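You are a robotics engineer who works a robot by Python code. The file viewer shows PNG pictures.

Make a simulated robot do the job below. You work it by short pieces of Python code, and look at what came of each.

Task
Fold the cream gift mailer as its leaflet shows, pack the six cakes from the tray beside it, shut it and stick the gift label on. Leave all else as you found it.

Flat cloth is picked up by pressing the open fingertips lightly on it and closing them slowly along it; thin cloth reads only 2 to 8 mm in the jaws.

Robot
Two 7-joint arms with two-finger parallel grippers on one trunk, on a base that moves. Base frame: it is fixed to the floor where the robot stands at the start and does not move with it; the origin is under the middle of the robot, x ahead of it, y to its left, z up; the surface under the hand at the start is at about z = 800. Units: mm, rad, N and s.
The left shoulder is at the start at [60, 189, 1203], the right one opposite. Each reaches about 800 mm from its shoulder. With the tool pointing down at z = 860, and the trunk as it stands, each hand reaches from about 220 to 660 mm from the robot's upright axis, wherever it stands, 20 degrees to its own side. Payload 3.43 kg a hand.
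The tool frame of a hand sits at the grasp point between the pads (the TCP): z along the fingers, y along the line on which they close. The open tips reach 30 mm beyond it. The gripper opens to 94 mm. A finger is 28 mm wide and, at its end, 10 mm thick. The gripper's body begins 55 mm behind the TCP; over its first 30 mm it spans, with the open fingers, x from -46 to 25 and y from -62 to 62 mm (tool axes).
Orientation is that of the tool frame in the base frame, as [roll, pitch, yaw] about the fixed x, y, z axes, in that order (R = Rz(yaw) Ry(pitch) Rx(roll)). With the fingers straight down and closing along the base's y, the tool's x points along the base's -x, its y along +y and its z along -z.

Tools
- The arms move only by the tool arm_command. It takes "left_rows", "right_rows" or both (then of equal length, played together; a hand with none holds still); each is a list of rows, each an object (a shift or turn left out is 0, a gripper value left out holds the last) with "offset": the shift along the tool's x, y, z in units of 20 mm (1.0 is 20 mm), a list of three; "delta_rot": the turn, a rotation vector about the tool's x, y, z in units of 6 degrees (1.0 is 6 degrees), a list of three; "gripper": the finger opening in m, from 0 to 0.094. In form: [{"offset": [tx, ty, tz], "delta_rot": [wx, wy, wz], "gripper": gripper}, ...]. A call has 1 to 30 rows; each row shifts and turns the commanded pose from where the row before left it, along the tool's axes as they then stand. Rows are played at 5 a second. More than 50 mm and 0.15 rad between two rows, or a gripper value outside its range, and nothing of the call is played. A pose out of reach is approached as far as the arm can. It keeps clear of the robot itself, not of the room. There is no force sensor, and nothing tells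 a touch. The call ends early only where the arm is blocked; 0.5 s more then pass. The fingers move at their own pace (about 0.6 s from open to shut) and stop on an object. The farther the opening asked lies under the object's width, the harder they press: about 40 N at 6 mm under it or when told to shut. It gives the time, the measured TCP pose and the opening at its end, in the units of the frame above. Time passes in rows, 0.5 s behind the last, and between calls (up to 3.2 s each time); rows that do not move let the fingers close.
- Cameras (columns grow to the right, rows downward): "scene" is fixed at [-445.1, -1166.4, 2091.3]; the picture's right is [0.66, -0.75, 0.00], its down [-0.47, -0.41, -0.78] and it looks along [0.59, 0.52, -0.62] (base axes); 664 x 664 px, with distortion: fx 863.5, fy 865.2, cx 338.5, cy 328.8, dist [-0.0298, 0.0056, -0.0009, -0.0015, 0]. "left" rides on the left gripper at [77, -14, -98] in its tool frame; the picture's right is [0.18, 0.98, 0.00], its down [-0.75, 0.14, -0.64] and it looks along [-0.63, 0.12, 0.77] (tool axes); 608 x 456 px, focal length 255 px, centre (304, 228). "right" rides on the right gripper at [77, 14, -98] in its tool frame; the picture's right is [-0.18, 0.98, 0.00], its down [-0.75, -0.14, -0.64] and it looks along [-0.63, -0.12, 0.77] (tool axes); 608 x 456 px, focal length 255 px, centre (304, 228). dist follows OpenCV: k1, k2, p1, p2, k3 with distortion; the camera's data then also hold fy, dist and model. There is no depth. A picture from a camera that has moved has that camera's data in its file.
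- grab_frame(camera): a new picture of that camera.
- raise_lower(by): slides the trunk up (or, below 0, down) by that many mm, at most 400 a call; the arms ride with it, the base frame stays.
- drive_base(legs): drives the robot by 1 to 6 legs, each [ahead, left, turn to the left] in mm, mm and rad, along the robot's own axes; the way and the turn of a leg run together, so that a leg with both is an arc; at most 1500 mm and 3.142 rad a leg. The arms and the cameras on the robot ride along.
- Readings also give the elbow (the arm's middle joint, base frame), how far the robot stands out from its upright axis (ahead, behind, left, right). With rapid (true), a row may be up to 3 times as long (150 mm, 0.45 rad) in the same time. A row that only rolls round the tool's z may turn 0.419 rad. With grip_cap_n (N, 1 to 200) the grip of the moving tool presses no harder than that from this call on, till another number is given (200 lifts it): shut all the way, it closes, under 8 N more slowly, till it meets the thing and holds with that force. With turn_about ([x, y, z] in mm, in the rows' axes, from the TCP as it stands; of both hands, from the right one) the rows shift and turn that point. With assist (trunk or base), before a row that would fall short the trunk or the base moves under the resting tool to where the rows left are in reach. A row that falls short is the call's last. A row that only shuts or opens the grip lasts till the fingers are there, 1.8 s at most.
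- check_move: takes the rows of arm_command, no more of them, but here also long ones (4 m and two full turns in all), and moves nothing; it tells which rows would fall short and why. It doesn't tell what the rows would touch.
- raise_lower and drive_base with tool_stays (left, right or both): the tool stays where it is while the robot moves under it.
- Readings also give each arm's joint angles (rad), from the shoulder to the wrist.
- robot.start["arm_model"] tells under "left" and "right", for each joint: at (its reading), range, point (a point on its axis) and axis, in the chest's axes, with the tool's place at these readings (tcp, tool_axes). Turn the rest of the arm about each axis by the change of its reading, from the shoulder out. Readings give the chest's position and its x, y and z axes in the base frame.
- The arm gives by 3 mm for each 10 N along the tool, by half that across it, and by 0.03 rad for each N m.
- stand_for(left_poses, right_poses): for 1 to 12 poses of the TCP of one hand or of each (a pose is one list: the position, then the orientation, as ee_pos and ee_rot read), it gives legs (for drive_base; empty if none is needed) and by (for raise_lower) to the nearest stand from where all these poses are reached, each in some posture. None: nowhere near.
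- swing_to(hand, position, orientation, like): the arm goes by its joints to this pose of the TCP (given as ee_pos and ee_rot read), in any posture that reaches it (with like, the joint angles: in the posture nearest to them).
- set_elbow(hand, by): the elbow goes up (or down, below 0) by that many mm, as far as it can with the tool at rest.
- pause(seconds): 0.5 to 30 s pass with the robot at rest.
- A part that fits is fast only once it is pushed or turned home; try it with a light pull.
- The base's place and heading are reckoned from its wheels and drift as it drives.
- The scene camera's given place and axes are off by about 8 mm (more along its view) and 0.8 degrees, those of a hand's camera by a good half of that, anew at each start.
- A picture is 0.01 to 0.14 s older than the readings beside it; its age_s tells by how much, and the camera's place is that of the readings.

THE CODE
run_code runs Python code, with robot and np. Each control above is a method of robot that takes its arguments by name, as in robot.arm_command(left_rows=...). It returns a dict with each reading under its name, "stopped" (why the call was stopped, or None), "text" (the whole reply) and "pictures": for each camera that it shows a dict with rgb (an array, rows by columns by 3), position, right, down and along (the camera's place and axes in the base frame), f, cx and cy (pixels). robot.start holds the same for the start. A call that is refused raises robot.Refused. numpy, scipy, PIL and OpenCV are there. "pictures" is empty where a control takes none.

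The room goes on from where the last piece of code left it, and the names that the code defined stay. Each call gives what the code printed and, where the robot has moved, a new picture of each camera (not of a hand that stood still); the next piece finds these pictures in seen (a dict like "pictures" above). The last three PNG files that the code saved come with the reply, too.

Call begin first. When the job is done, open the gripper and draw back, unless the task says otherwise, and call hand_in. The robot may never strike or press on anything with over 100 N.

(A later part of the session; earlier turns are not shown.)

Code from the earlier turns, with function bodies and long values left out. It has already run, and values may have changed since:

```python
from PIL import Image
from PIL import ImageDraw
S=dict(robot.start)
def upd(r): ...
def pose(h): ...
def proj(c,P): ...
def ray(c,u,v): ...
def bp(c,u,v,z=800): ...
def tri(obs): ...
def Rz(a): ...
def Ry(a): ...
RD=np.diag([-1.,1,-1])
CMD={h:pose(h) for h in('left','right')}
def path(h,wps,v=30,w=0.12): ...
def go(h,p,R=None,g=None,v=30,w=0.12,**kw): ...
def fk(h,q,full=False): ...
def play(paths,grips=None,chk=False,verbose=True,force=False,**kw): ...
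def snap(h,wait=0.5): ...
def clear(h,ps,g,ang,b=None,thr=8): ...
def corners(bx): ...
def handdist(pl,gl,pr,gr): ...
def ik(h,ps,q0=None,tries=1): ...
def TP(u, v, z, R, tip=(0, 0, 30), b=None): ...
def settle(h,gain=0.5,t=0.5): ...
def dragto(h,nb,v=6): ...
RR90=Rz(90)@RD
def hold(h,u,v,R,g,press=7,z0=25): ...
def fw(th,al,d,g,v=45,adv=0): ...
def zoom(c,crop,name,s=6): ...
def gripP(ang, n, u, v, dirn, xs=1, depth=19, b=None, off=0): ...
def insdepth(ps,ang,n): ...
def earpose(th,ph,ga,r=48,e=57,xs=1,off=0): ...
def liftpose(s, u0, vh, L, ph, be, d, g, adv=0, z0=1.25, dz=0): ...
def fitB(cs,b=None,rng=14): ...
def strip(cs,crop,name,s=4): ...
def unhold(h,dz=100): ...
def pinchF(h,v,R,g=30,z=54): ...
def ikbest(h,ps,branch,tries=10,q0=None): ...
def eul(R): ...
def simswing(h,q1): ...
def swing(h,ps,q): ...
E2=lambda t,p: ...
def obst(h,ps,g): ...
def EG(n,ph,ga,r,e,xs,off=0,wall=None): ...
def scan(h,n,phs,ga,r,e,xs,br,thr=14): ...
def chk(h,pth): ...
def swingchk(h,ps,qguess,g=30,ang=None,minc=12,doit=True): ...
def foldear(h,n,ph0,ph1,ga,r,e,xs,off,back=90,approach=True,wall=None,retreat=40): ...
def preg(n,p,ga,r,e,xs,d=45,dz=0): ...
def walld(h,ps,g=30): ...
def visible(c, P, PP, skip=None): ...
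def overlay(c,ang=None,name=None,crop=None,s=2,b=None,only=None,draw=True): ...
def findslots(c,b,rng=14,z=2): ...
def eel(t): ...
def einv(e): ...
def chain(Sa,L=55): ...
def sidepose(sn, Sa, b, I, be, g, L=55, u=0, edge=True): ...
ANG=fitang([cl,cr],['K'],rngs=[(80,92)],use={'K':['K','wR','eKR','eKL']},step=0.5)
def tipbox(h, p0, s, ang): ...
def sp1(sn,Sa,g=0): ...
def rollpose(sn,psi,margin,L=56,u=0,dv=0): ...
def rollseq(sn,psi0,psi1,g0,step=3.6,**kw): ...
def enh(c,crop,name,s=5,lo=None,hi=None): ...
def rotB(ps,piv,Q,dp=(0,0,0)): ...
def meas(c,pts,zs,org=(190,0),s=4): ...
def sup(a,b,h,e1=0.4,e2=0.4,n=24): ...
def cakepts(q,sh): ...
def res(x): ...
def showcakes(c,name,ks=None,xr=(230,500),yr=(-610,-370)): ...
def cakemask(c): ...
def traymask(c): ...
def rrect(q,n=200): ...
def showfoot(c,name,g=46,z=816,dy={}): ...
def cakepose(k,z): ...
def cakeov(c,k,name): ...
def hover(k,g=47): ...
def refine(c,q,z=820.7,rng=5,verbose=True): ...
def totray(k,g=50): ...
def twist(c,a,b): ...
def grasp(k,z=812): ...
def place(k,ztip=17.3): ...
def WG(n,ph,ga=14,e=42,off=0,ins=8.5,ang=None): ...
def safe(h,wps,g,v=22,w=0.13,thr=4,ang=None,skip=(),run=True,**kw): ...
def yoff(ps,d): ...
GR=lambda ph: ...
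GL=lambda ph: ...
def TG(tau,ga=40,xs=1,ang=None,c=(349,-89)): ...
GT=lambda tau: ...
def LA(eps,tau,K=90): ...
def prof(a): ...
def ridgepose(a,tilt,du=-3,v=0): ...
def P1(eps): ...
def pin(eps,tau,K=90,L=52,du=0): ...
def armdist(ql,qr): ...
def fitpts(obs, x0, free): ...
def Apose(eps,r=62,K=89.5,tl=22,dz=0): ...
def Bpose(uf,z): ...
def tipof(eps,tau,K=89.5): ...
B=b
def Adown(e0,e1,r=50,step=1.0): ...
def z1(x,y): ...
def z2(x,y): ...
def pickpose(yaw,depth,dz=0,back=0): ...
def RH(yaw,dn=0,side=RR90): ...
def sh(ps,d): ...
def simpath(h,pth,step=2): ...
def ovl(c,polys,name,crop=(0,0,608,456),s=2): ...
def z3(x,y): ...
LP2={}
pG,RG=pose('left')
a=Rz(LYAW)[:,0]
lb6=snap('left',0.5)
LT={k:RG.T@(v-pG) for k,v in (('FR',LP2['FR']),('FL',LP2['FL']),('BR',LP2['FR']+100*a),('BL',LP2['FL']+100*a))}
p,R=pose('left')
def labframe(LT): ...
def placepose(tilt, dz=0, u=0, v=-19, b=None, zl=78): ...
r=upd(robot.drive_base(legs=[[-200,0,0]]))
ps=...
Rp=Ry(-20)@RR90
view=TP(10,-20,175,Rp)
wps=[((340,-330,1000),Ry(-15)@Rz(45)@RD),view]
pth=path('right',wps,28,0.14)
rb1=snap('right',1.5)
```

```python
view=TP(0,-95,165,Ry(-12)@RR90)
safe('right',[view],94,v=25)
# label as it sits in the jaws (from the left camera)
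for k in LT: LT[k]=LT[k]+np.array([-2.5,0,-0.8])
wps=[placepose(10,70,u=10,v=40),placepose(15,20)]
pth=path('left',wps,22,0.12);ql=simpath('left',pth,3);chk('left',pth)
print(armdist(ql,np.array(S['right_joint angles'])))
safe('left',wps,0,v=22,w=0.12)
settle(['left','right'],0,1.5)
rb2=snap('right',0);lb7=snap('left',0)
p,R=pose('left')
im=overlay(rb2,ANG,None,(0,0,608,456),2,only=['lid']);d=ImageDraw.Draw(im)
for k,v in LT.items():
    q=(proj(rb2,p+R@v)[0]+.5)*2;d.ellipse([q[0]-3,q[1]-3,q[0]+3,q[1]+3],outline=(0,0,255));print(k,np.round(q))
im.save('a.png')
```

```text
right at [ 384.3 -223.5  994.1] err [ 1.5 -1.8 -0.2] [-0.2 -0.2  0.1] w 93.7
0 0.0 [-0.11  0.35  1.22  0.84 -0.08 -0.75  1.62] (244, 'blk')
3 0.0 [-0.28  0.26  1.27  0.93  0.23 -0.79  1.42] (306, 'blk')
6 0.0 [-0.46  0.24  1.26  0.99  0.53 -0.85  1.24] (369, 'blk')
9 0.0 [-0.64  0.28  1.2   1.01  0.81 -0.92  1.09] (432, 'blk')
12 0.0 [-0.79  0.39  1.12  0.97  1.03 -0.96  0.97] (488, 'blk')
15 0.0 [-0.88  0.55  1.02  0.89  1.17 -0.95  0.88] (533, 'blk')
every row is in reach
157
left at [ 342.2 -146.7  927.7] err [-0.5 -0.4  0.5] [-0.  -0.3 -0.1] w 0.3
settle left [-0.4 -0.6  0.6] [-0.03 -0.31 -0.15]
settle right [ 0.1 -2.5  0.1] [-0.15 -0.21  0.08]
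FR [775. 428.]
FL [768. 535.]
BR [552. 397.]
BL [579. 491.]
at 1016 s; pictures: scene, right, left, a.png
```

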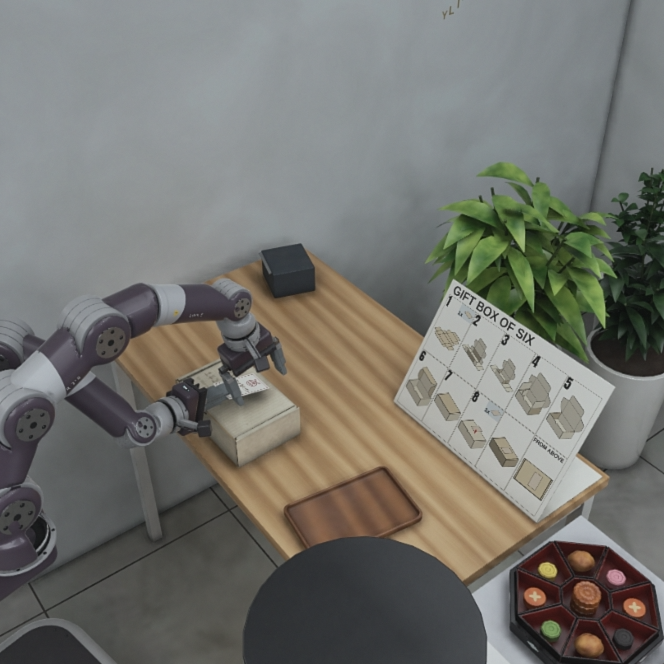

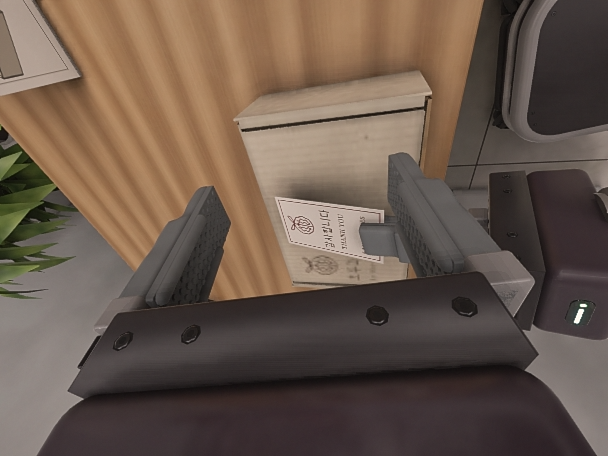

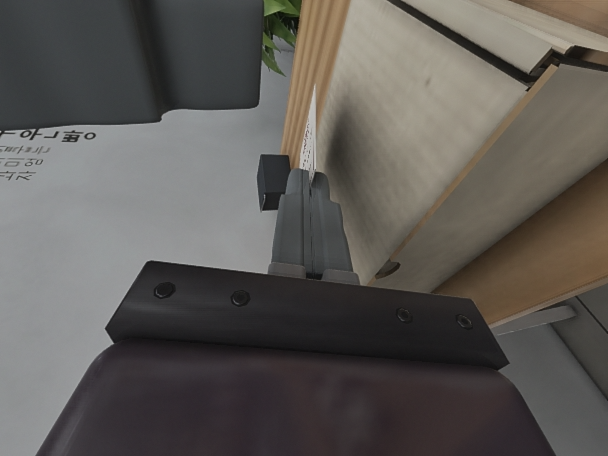

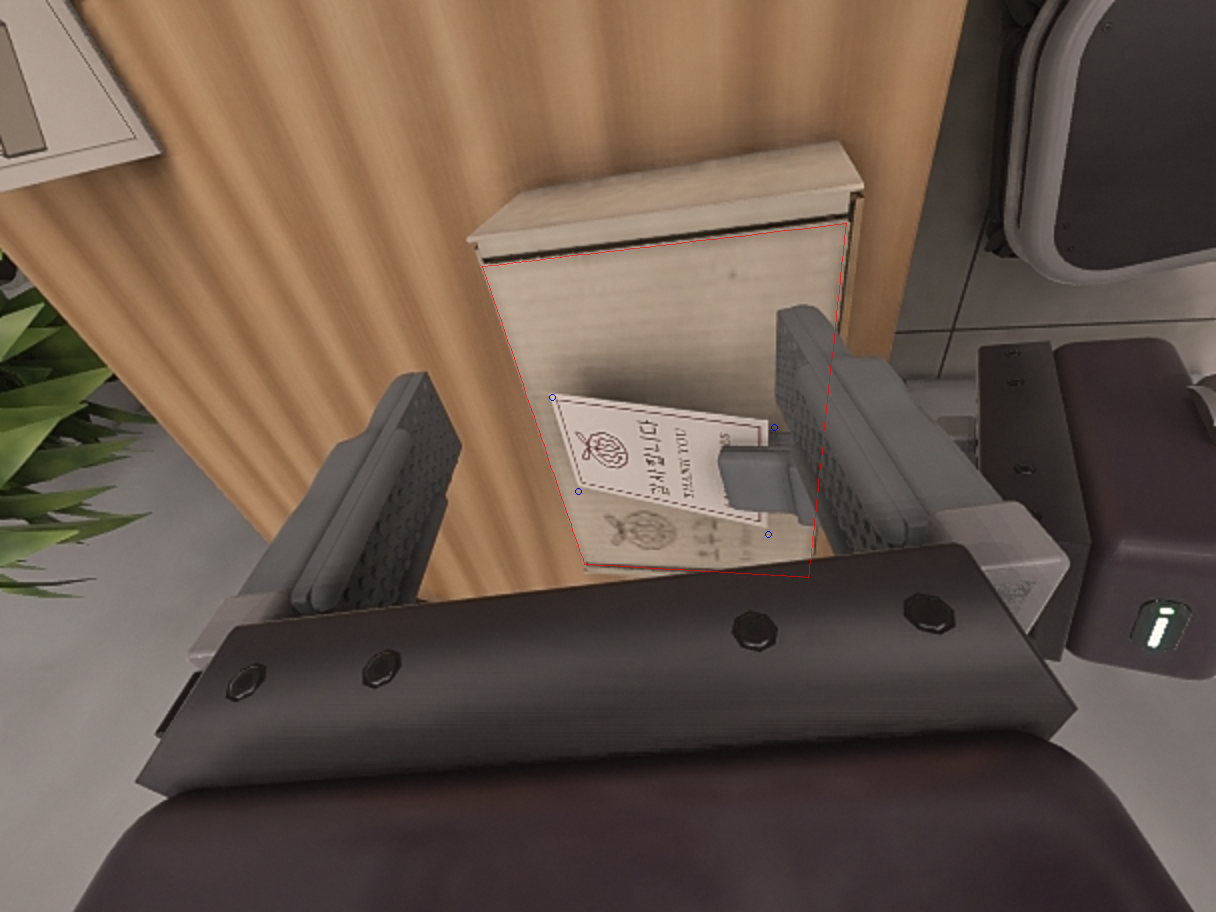

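```python
go('left',*placepose(15,6,v=-17.5),g=0,v=5)
settle('left',0,1.5)
rb3=snap('right',0);lb8=snap('left',0)
zoom(rb3,(225,85,445,300),'a.png',5)
p,R=pose('left')
for k,v in LT.items(): print(k,np.round(B.l(p+R@v),1),np.round((proj(rb3,p+R@v)[0]+.5-[225,85])*5))
overlay(lb8,ANG,'b.png',(240,0,608,300),3,only=['lid'])
```

```text
left at [ 342.3 -146.1  913.9] err [-0.7 -1.3  0.7] [-0.  -0.3 -0.1] w 0.3
settle left [-0.8 -1.1  0.8] [-0.03 -0.31 -0.15]
FR [-47.8 -49.2 110.9] [811. 595.]
FL [-46.4  11.8 110.6] [796. 859.]
BR [ 48.9 -49.5  85.5] [279. 532.]
BL [50.4 11.5 85.2] [339. 762.]
at 1019 s; pictures: scene, left, a.png, b.png
```

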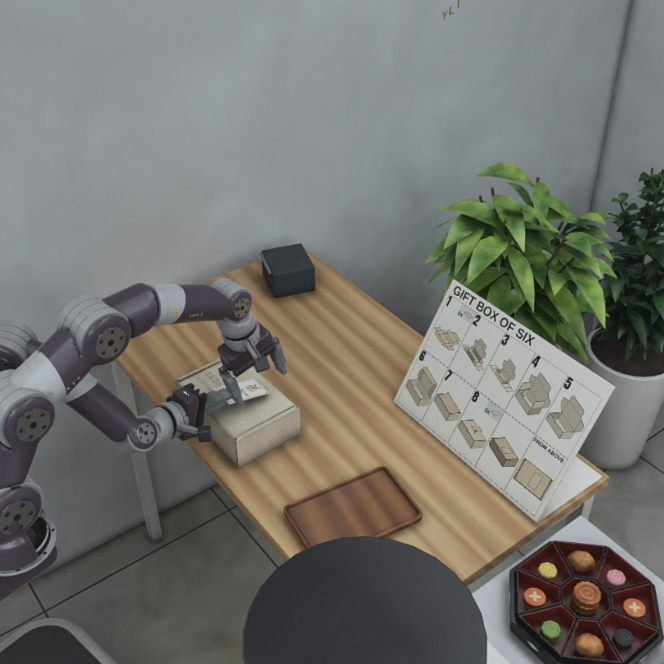

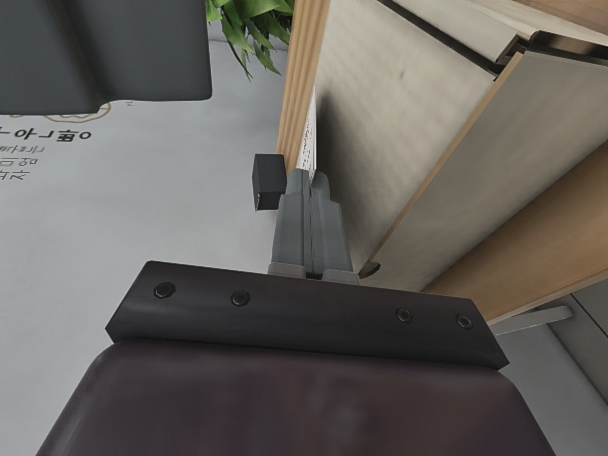

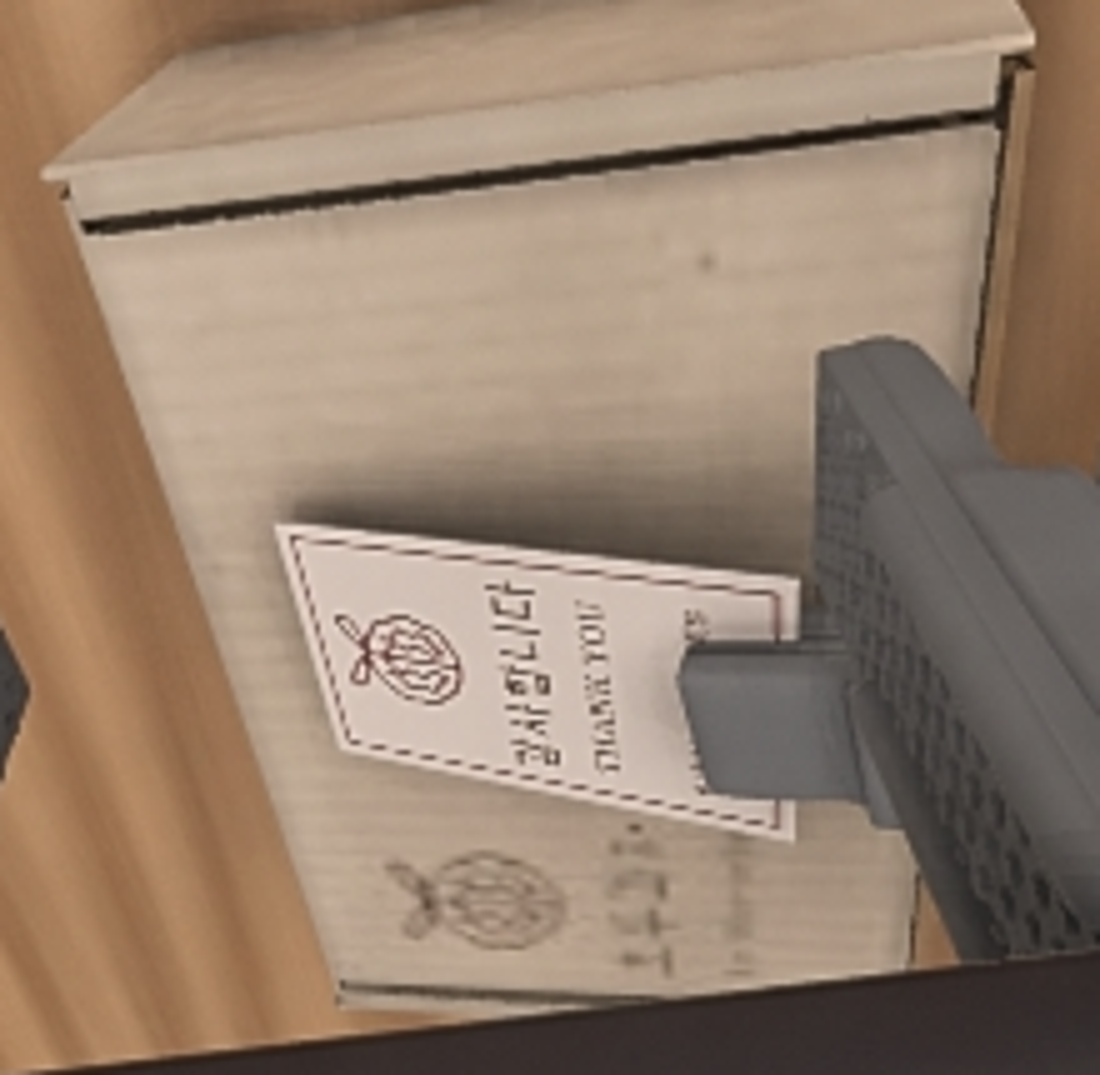

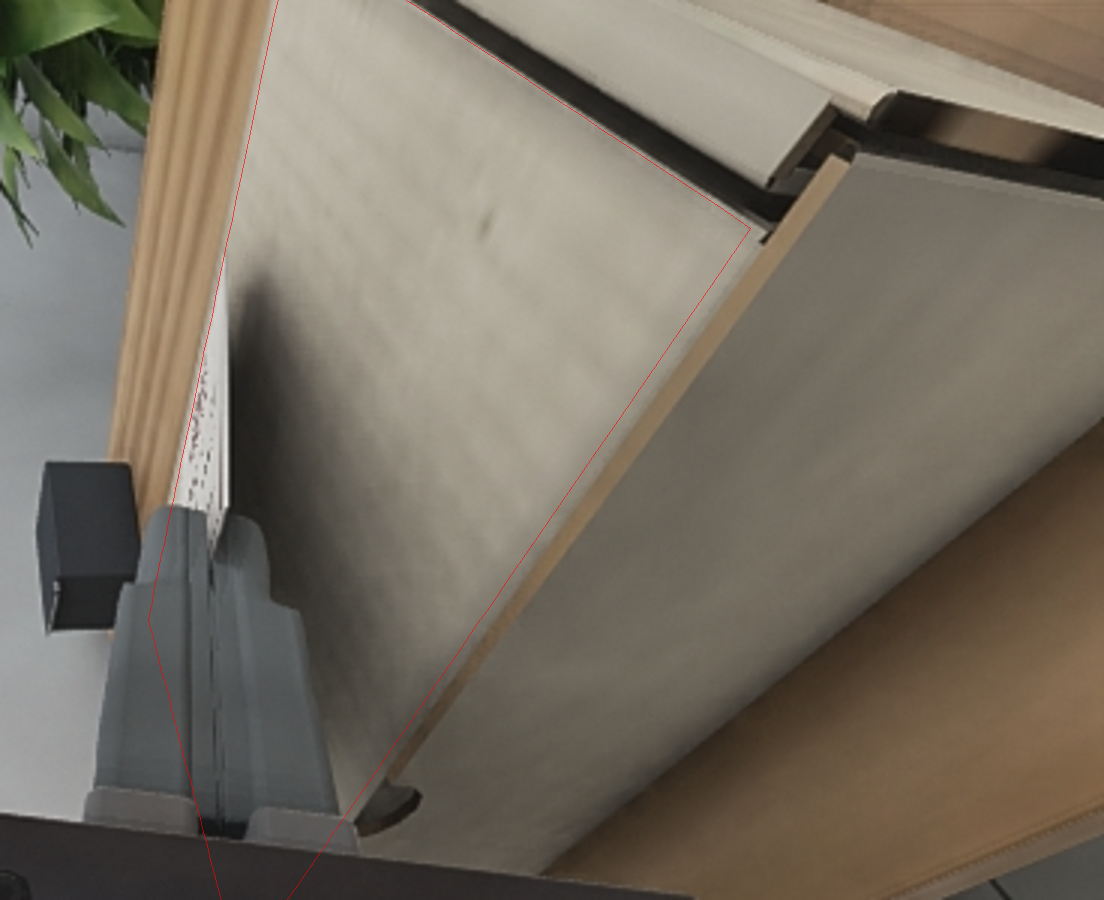

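```python
def z5(x,y): return (225+x/5-.5,85+y/5-.5)
p,R=pose('left')
def onplane(c,uv,p0,n):
    d=ray(c,*uv);return c['position']+d*((p0-c['position'])@n)/(d@n)
obsL={'BR':z5(275,522),'BL':z5(341,749),'FR':z5(800,578),'FL':z5(794,841)}
for yo in (0,1.5):
    Q={k:onplane(rb3,uv,p+yo*R[:,1],R[:,1]) for k,uv in obsL.items()}
    print(yo,{k:np.round(B.l(v),1) for k,v in Q.items()},np.linalg.norm(Q['BR']-Q['FR']),np.linalg.norm(Q['BR']-Q['BL']))
for nm,uv,z in (('lid BR',z5(86,236),77.5),('lid FR',z5(996,123),76),('lid BL',z5(340,982),77.5),('box BR',z5(42,176),75),('box FR',z5(1035,45),75),('box BL',z5(340,1008),75),('lid front',z5(912,930),76)):
    print(nm,np.round(B.l(bp(rb3,*uv,800+z)),1))
```

```text
0 {'BR': array([ 49.1, -51.6,  85.5]), 'BL': array([48.8,  7.1, 85.6]), 'FR': array([-46.2, -52.3, 110.4]), 'FL': array([-46. ,   6.9, 110.5])} 98.48940086036363 58.66281854353018
1.5 {'BR': array([ 49.9, -50.5,  83.7]), 'BL': array([49.6,  8.7, 83.8]), 'FR': array([-46.2, -51.2, 108.9]), 'FL': array([-46.1,   8.5, 108.9])} 99.37156398541214 59.18825757431363
lid BR [  72.4 -106.2   77.5]
lid FR [ -72.9 -106.3   76. ]
lid BL [ 72.2 101.9  77.5]
box BR [  78.1 -116.2   75. ]
box FR [ -76.9 -115.7   75. ]
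box BL [ 76.3 117.5  75. ]
lid front [-73.6  71.8  76. ]
at 1019 s; pictures: none, as the robot has not moved
```

```python
go('left',*placepose(11.5,3,v=-16,u=0.3),g=0,v=3,w=0.03)
settle('left',0,1.0)
rb4=snap('right',0)
Rp=Ry(-12)@RR90
hov=TP(46,-19,105,Rp)
wps=[TP(46,-40,150,Rp),hov]
pth=path('right',wps,18,0.12);qr=simpath('right',pth,3);chk('right',pth)
print(armdist(np.array(S['left_joint angles']),qr))
p,R=CMD['right']
play({'right':[(p,R)]*3},{'right':0})
safe('right',wps,0,v=16)
settle(['right','left'],0,1.0)
rb5=snap('right',0);lb9=snap('left',0)
zoom(rb4,(225,85,445,300),'a.png',5)
zoom(lb9,(240,0,420,200),'b.png',5)
```

```text
left at [ 340.4 -142.6  903. ] err [-1.6  0.5 -0.5] [ 0.1 -0.  -0.1] w 0.3
settle left [-1.2  0.3 -0.3] [ 0.13 -0.01 -0.05]
0 0.0 [ 0.03  0.54  0.37  1.09 -0.04  0.93 -1.4 ] (576, 'blk')
3 3.0 [-0.03  0.93 -0.21  1.28 -0.05  0.93 -1.34] (542, 'blk')
6 0.4 [-0.07  1.03 -0.21  1.19 -0.06  0.93 -1.29] (517, 'blk')
7 0.0 [-0.08  1.06 -0.21  1.18 -0.07  0.91 -1.28] (510, 'blk')
right hand would fall short: row 5 (row 5: joint 6 at its end (1 is at the shoulder); short by 11.0 mm and 0.0 rad; another posture of the arm reaches the last pose; with assist the robot looks for a place from which the rows are in reach)
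155
right at [ 382.9 -223.8  994.9] err [ 0.1 -2.1  0.6] [-0.2 -0.2  0.1] w 0.2
right hand would fall short: row 5 (row 5: joint 6 at its end (1 is at the shoulder); short by 12.0 mm and 0.0 rad; another posture of the arm reaches the last pose; with assist the robot looks for a place from which the rows are in reach)
Traceback (most recent call last):
  File "code195", line 11, in <module>
    safe('right',wps,0,v=16)
    ~~~~^^^^^^^^^^^^^^^^^^^^
  File "code131", line 8, in safe
    if run: play({h:pth},{h:g},**kw)
            ~~~~^^^^^^^^^^^^^^^^^^^^
  File "code8", line 32, in play
    print(t);raise RuntimeError('not in reach')
             ^^^^^^^^^^^^^^^^^^^^^^^^^^^^^^^^^^
RuntimeError: not in reach
at 1025 s; pictures: scene, right, left
```

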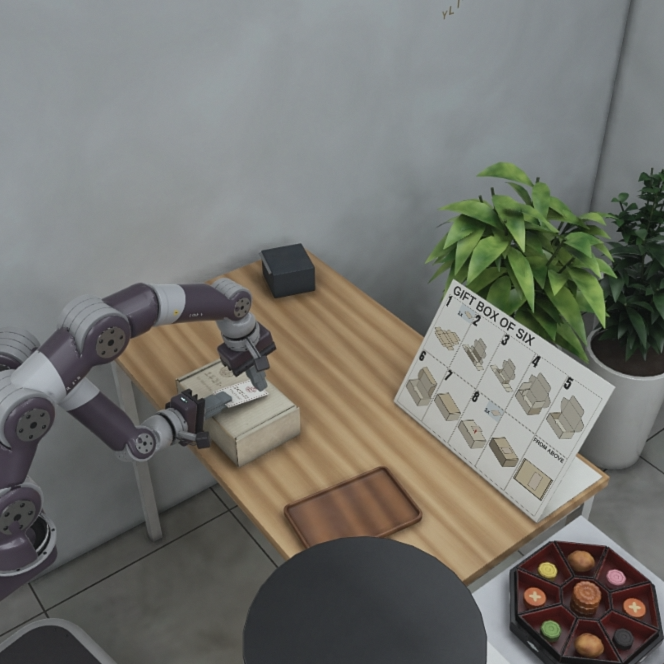

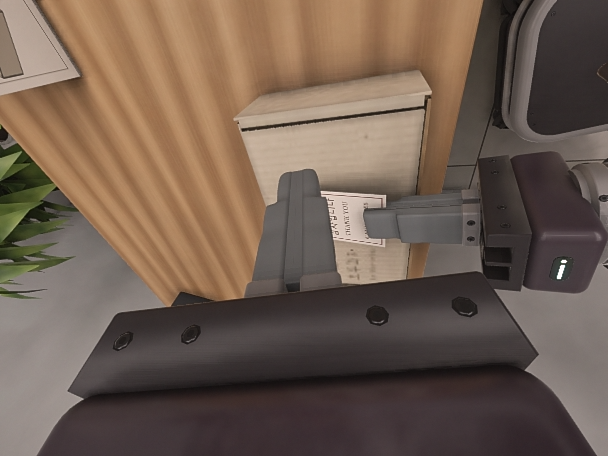

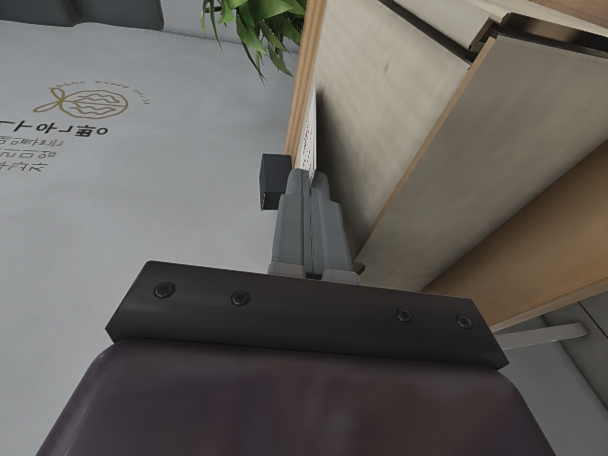

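```python
zoom(rb4,(225,85,445,300),'a.png',5)
Rp=Ry(-20)@RR90
hov=TP(44,-19,105,Rp)
wps=[TP(30,-50,145,Rp),hov]
pth=path('right',wps,16,0.12);qr=simpath('right',pth,3);chk('right',pth+[TP(44,-19,90,Rp),TP(44,-19,78,Rp)])
print(armdist(np.array(S['left_joint angles']),qr),handdist(CMD['left'],8,TP(44,-19,78,Rp),0))
safe('right',wps,0,v=16)
settle(['right','left'],0,1.0)
rb5=snap('right',0);lb9=snap('left',0)
zoom(lb9,(240,0,420,200),'b.png',5)
print(armdist(np.array(S['left_joint angles']),np.array(S['right_joint angles'])))
```

```text
0 0.0 [ 0.02  0.45  0.52  1.04 -0.05  0.89 -1.39] (576, 'blk')
3 0.0 [-0.04  0.49  0.55  1.01 -0.11  0.75 -1.28] (542, 'blk')
6 0.0 [-0.09  0.59  0.54  0.94 -0.13  0.73 -1.22] (518, 'blk')
7 0.0 [-0.1   0.63  0.54  0.92 -0.14  0.73 -1.21] (510, 'blk')
every row is in reach
153 (27.0, 'tip-', 'body')
right at [ 436.7 -155.3  931.8] err [ 1.1 -1.3 -1.4] [0.  0.2 0. ] w 0.2
settle right [ 0.8 -1.6 -0.9] [0.13 0.06 0.02]
settle left [-1.2  0.3 -0.2] [ 0.13 -0.01 -0.05]
153
at 1028 s; pictures: scene, right, a.png, b.png
```

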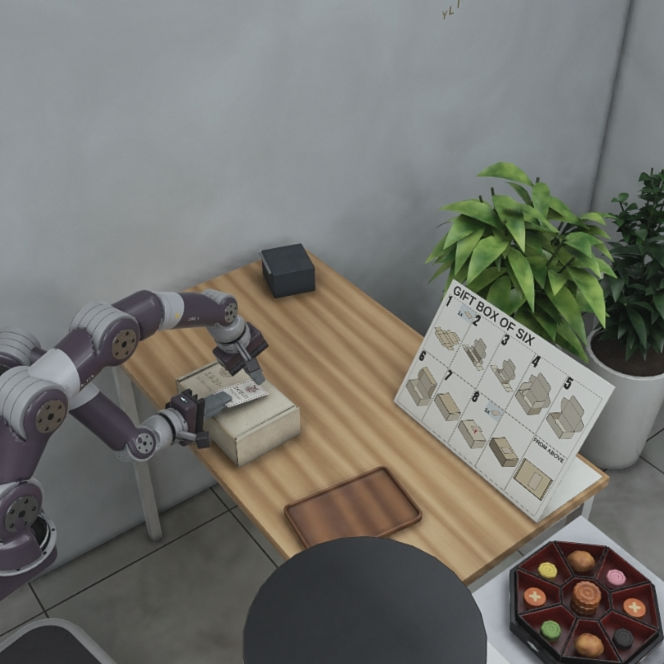

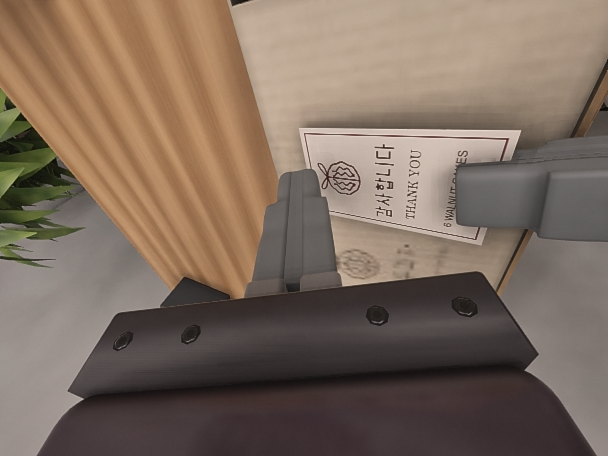

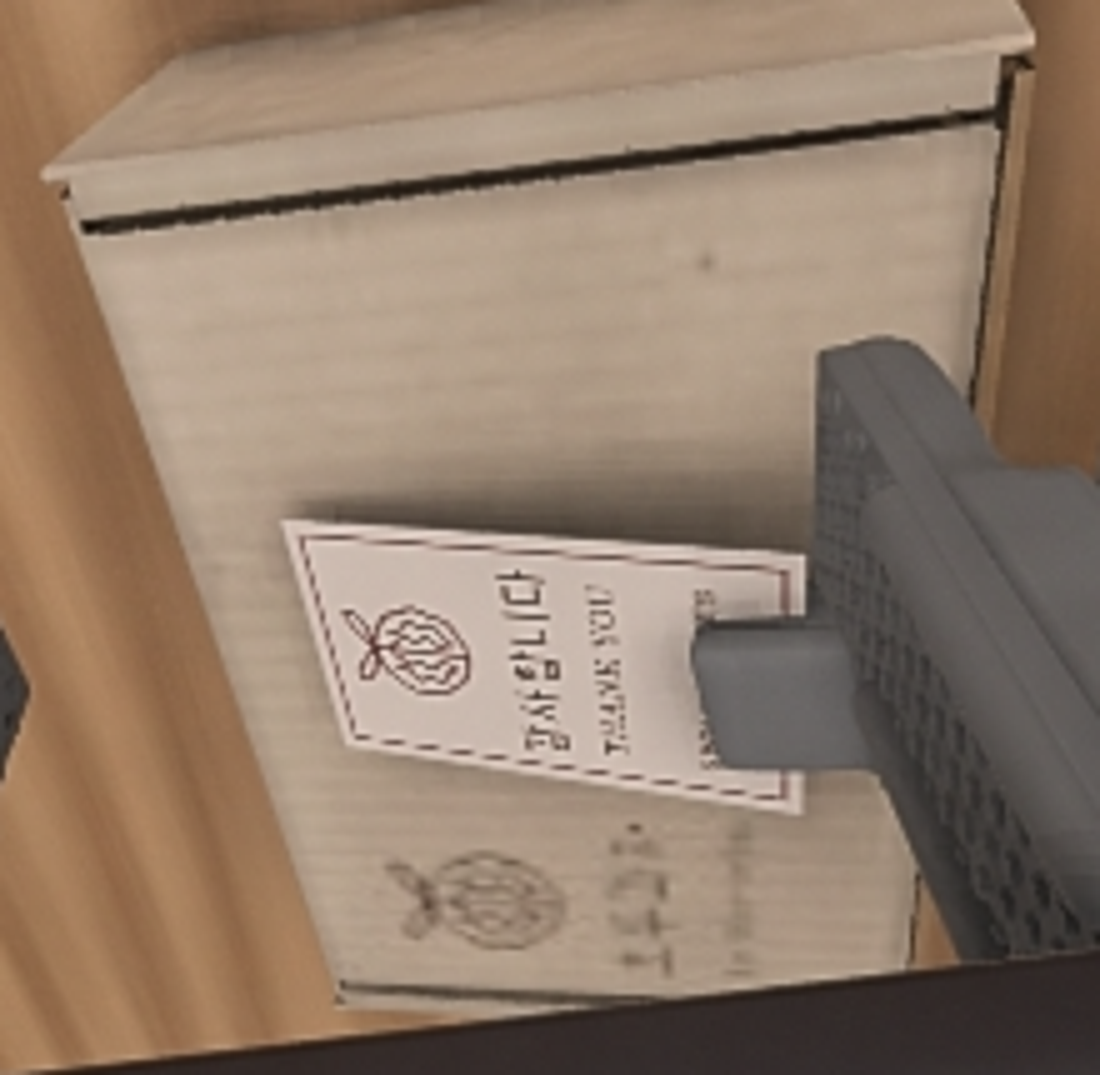

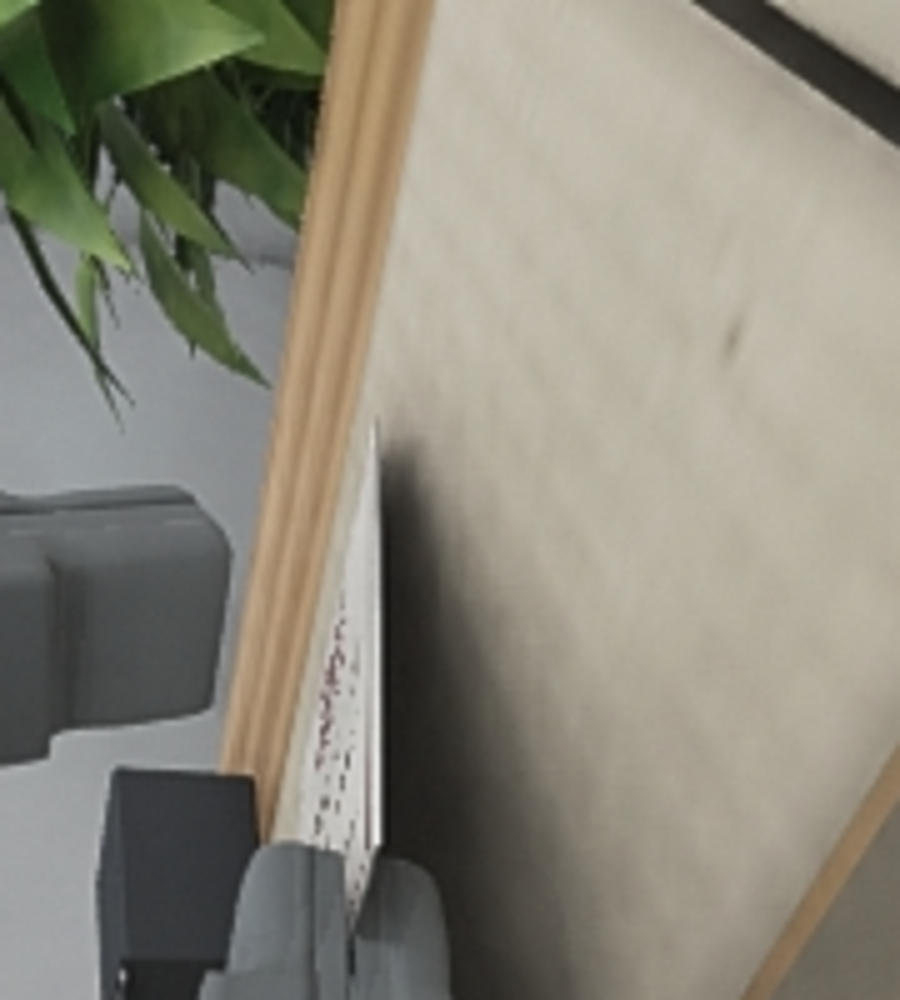

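```python
zoom(rb5,(285,100,545,270),'a.png',5)
p,R=pose('left')
obsL={'BR':z5(281,520),'BL':z5(348,745),'FR':z5(805,554),'FL':z5(800,815)}
Q={k:onplane(rb4,uv,p+1.5*R[:,1],R[:,1]) for k,uv in obsL.items()}
print({k:np.round(B.l(v),1) for k,v in Q.items()})
for k,uv in (('BR',(298.3,127.3)),('FR',(521,129.5)),('FL',(482,244.5))):
    P,r=tri([(rb4,*obsL[k]),(rb5,*uv)]);print(k,np.round(B.l(P),1),r)
P,r=tri([(rb4,*z5(633,830)),(rb5,407.5,246.3)]);print('lid dot',np.round(B.l(P),1),r)
P,r=tri([(rb4,*z5(706,262)),(rb1,808/2-.5,13/2-.5)]);print('lid spot',np.round(B.l(P),1),r)
```

```text
{'BR': array([ 50.8, -47.9,  78.8]), 'BL': array([49.8, 11.7, 79.2]), 'FR': array([-47.3, -48.9,  98.8]), 'FL': array([-47.4,  11.6,  99. ])}
BR [ 50.1 -49.1  80.8] [array([-0.2,  0.1]), array([ 0.3, -0.1])]
FR [-47.3 -49.8 100.4] [array([0.1, 0.2]), array([-0.3, -0.4])]
FL [-47.3   7.5 103.2] [array([0., 0.]), array([ 0. , -0.1])]
lid dot [-12.9  33.8  83.1] [array([0.1, 0.3]), array([-0. , -0.5])]
lid spot [-31.2 -88.8  72.8] [array([-0.8,  0.1]), array([ 1. , -0.3])]
at 1028 s; pictures: a.png
```

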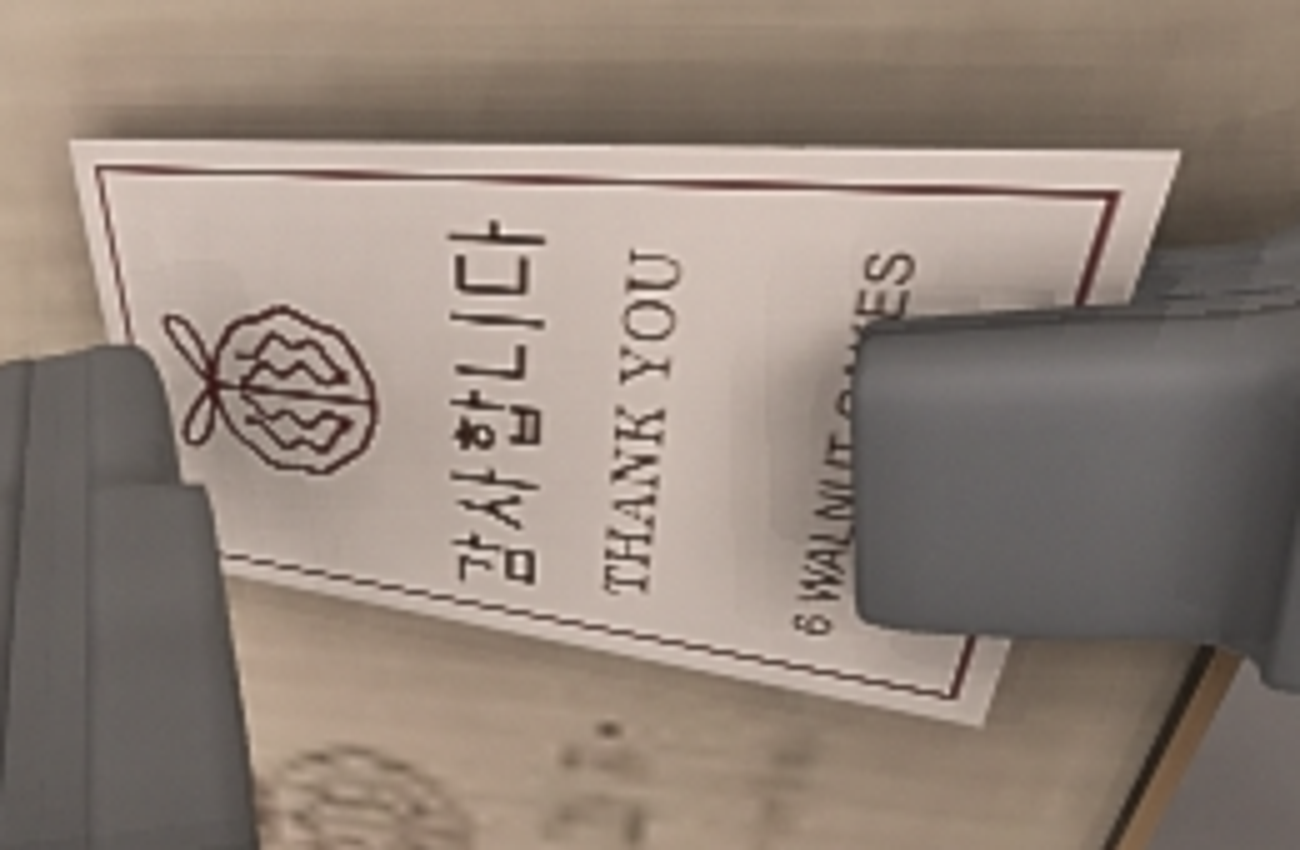

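```python
p,R=CMD['left']
go('left',p+[0,0,-3],R,g=0,v=1.5)
settle('left',0,0.8)
lb10=snap('left',0)
go('right',*TP(44,-18,88,Rp),g=0,v=5)
settle('right',0,0.8)
lb11=snap('left',0)
def tipB(h):
    p,R=pose(h);return np.round(B.l(p+30*R[:,2]),1)
print(tipB('right'),tipB('left'))
ims=[Image.fromarray(c['rgb']).crop((250,50,390,230)).resize((700,900),Image.BICUBIC) for c in (lb10,lb11)]
W=Image.new('RGB',(1400,900));W.paste(ims[0],(0,0));W.paste(ims[1],(700,0));W.save('a.png')
```

```text
left at [ 341.2 -142.8  899.6] err [-0.8  0.3 -0.9] [ 0.1 -0.  -0.1] w 0.3
settle left [-0.8  0.3 -0.7] [ 0.13 -0.01 -0.05]
right at [ 435.7 -155.1  916.6] err [-0.1 -2.   0.4] [0.1 0.1 0.1] w 0.2
settle right [-0.2 -2.2  0.2] [ 0.11 -0.05  0.08]
[ 44.2 -20.2  88.2] [-32.3 -19.2  93.9]
at 1032 s; pictures: scene, right, a.png
```

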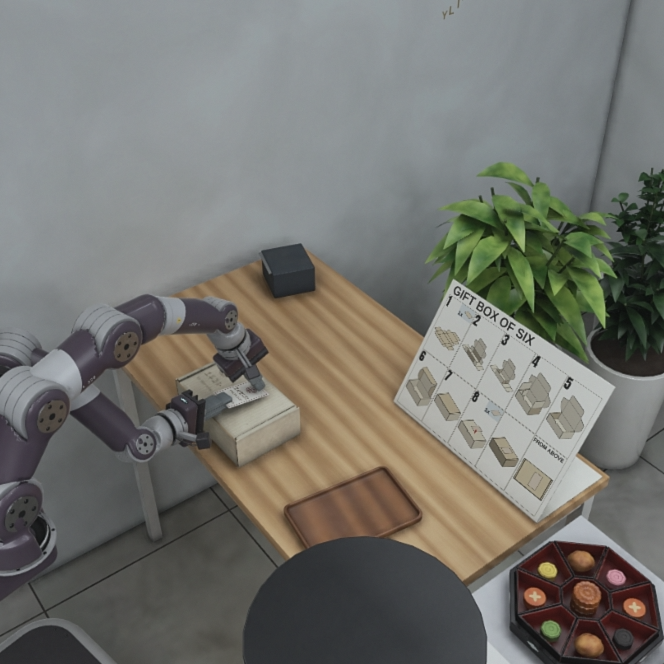

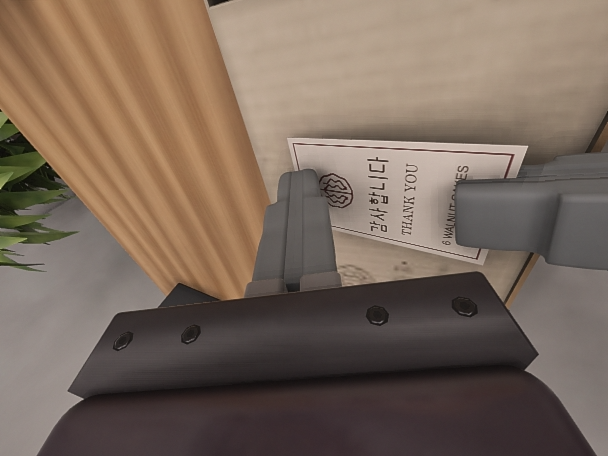

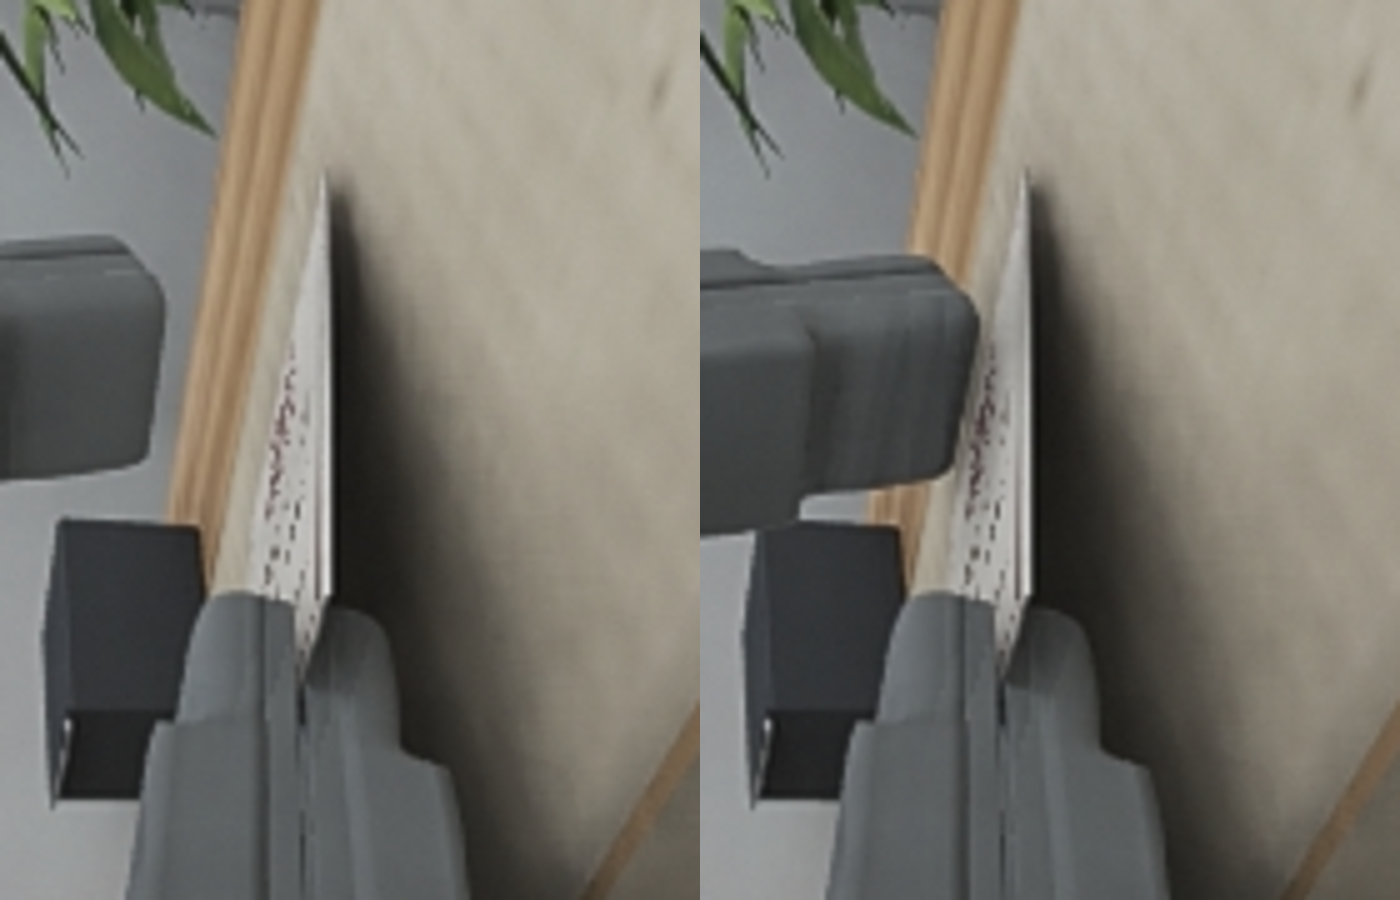

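```python
go('right',*TP(44,-18,81.5,Rp),g=0,v=2)
settle(['right','left'],0,0.8)
lb12=snap('left',0);rb6=snap('right',0)
print(tipB('right'),tipB('left'))
ims=[Image.fromarray(c['rgb']).crop((250,50,390,230)).resize((700,900),Image.BICUBIC) for c in (lb11,lb12)]
W=Image.new('RGB',(1400,900));W.paste(ims[0],(0,0));W.paste(ims[1],(700,0));W.save('a.png')
zoom(rb6,(250,110,560,290),'b.png',4)
```

```text
right at [ 434.5 -155.2  911.8] err [-1.3 -2.1  2.1] [ 0.1 -0.1  0. ] w 0.2
settle right [-1.5 -2.   1.9] [ 0.03 -0.15  0.08]
settle left [-1.6 -0.4  1.4] [ 0.02  0.05 -0.05]
[ 43.  -20.2  83.4] [-32.9 -20.   96. ]
at 1033 s; pictures: scene, right, a.png, b.png
```

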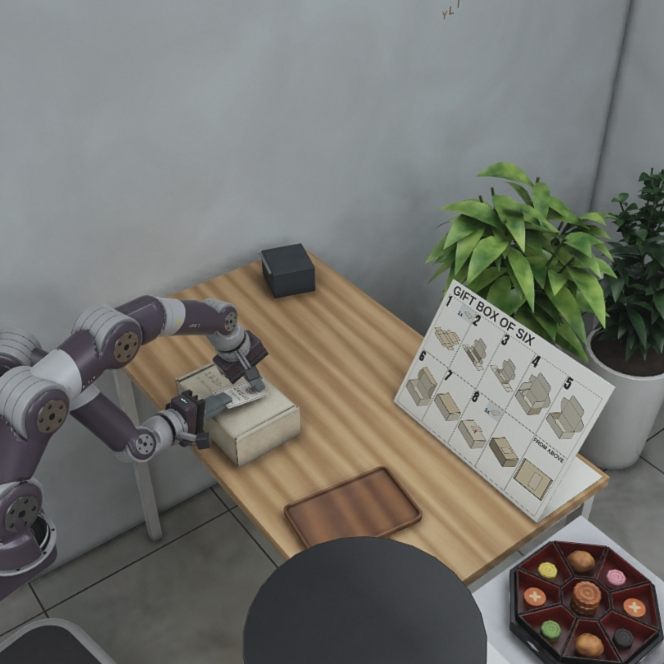

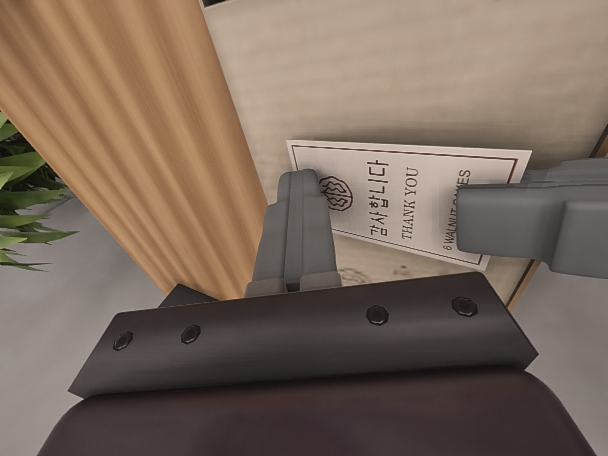

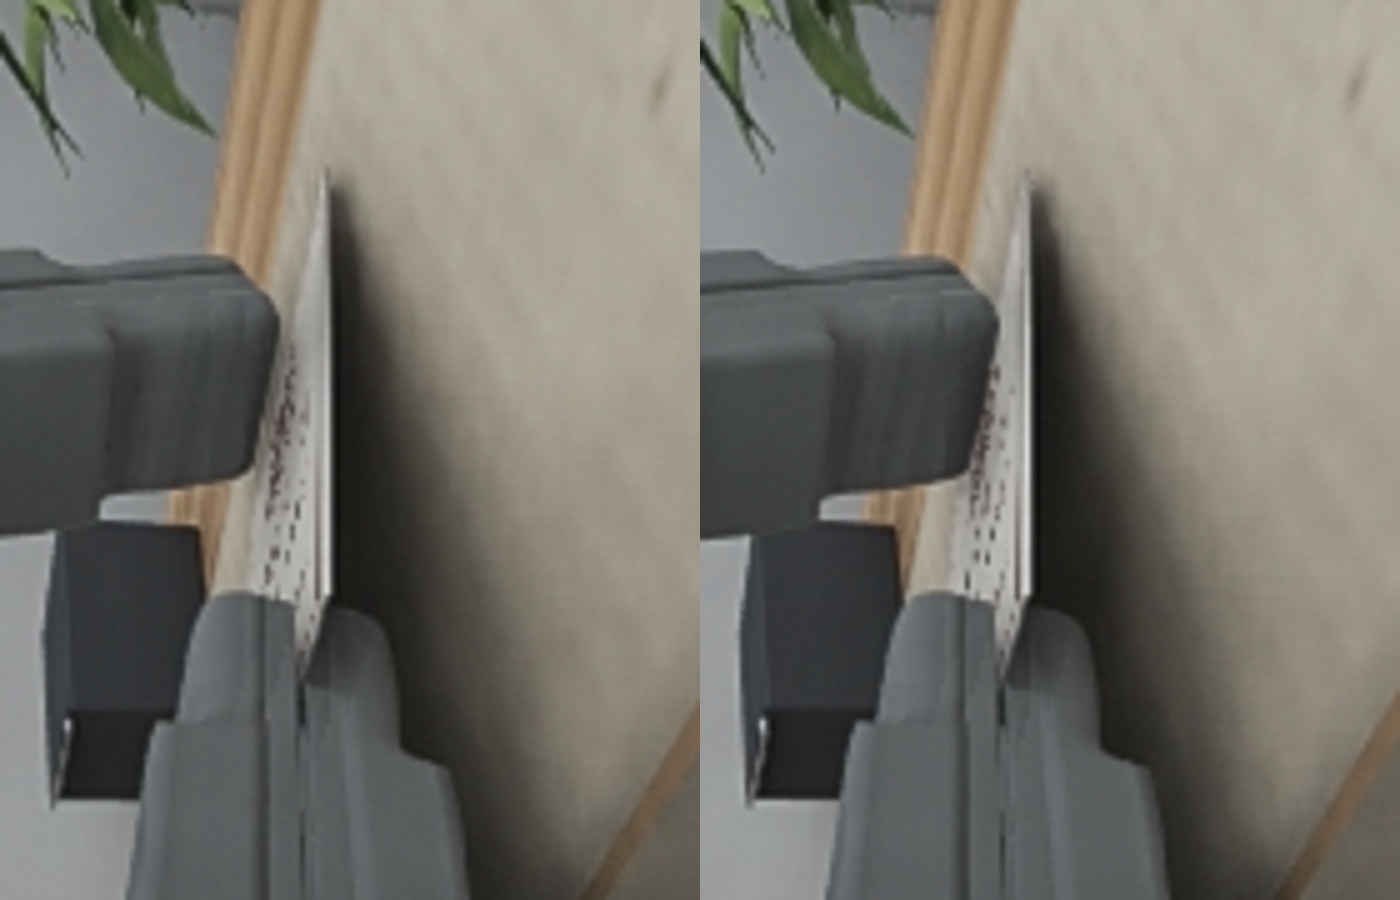

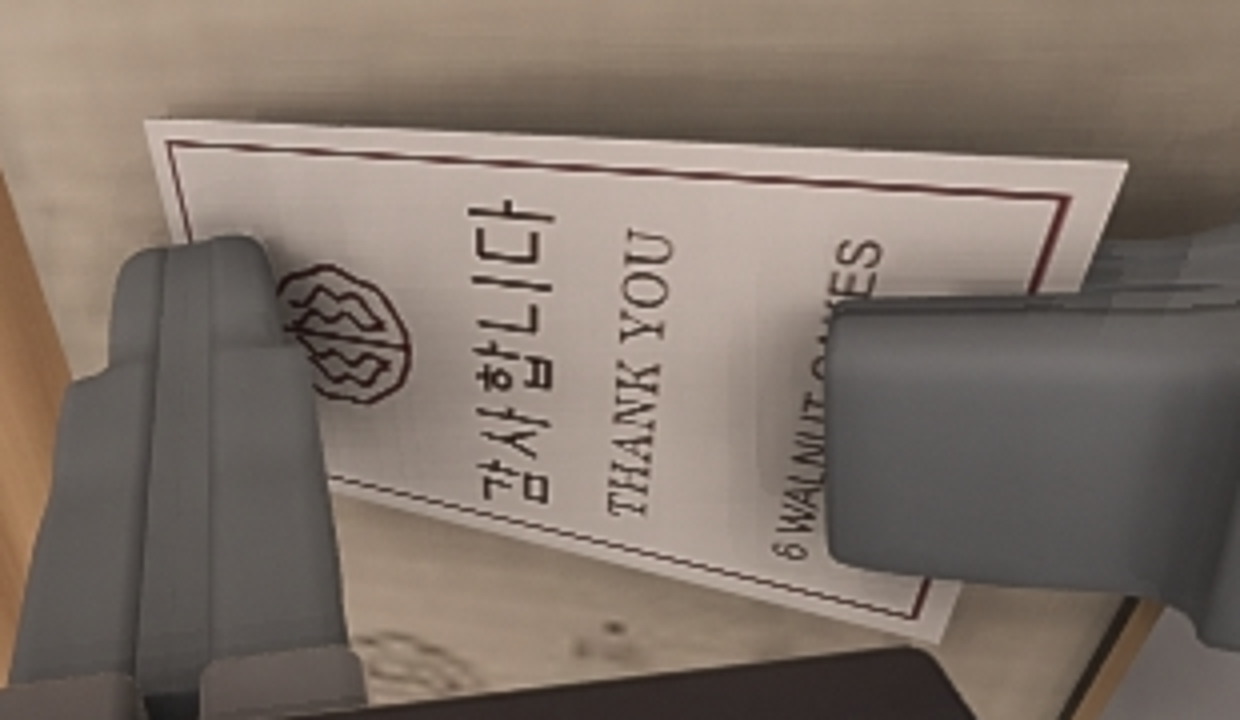

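```python
go('right',*TP(44,-18,79.8,Rp),g=0,v=1)
p,R=CMD['left']
play({'left':[(p,R)]*4},{'left':7})
rb7=snap('right',0.5);lb13=snap('left',0)
print(tipB('right'),tipB('left'))
d=-(B.R@Ry(6))[:,0]
go('left',p+8*d,R,g=7,v=2)
rb8=snap('right',0.5);lb14=snap('left',0)
print(tipB('right'),tipB('left'))
ims=[Image.fromarray(c['rgb']).crop((250,110,590,290)).resize((1020,540),Image.BICUBIC) for c in (rb7,rb8)]
W=Image.new('RGB',(1020,1080));W.paste(ims[0],(0,0));W.paste(ims[1],(0,540));W.save('a.png')
ims=[Image.fromarray(c['rgb']).crop((250,50,390,230)).resize((700,900),Image.BICUBIC) for c in (lb13,lb14)]
W=Image.new('RGB',(1400,900));W.paste(ims[0],(0,0));W.paste(ims[1],(700,0));W.save('b.png')
```

```text
right at [ 434.2 -155.1  911.4] err [-1.6 -2.   3.4] [ 0.  -0.3  0.1] w 0.2
left at [ 340.6 -143.5  902.4] err [-1.4 -0.4  1.9] [-0.   0.3 -0.1] w 8.5
[ 44.1 -19.6  82.4] [-32.8 -20.   96.4]
left at [ 333.1 -142.   901.8] err [-1.  -0.3  0.4] [-0.   0.3 -0.2] w 8.5
[ 44.2 -19.6  82.3] [-40.4 -19.9  95.8]
at 1037 s; pictures: scene, left, a.png, b.png
```

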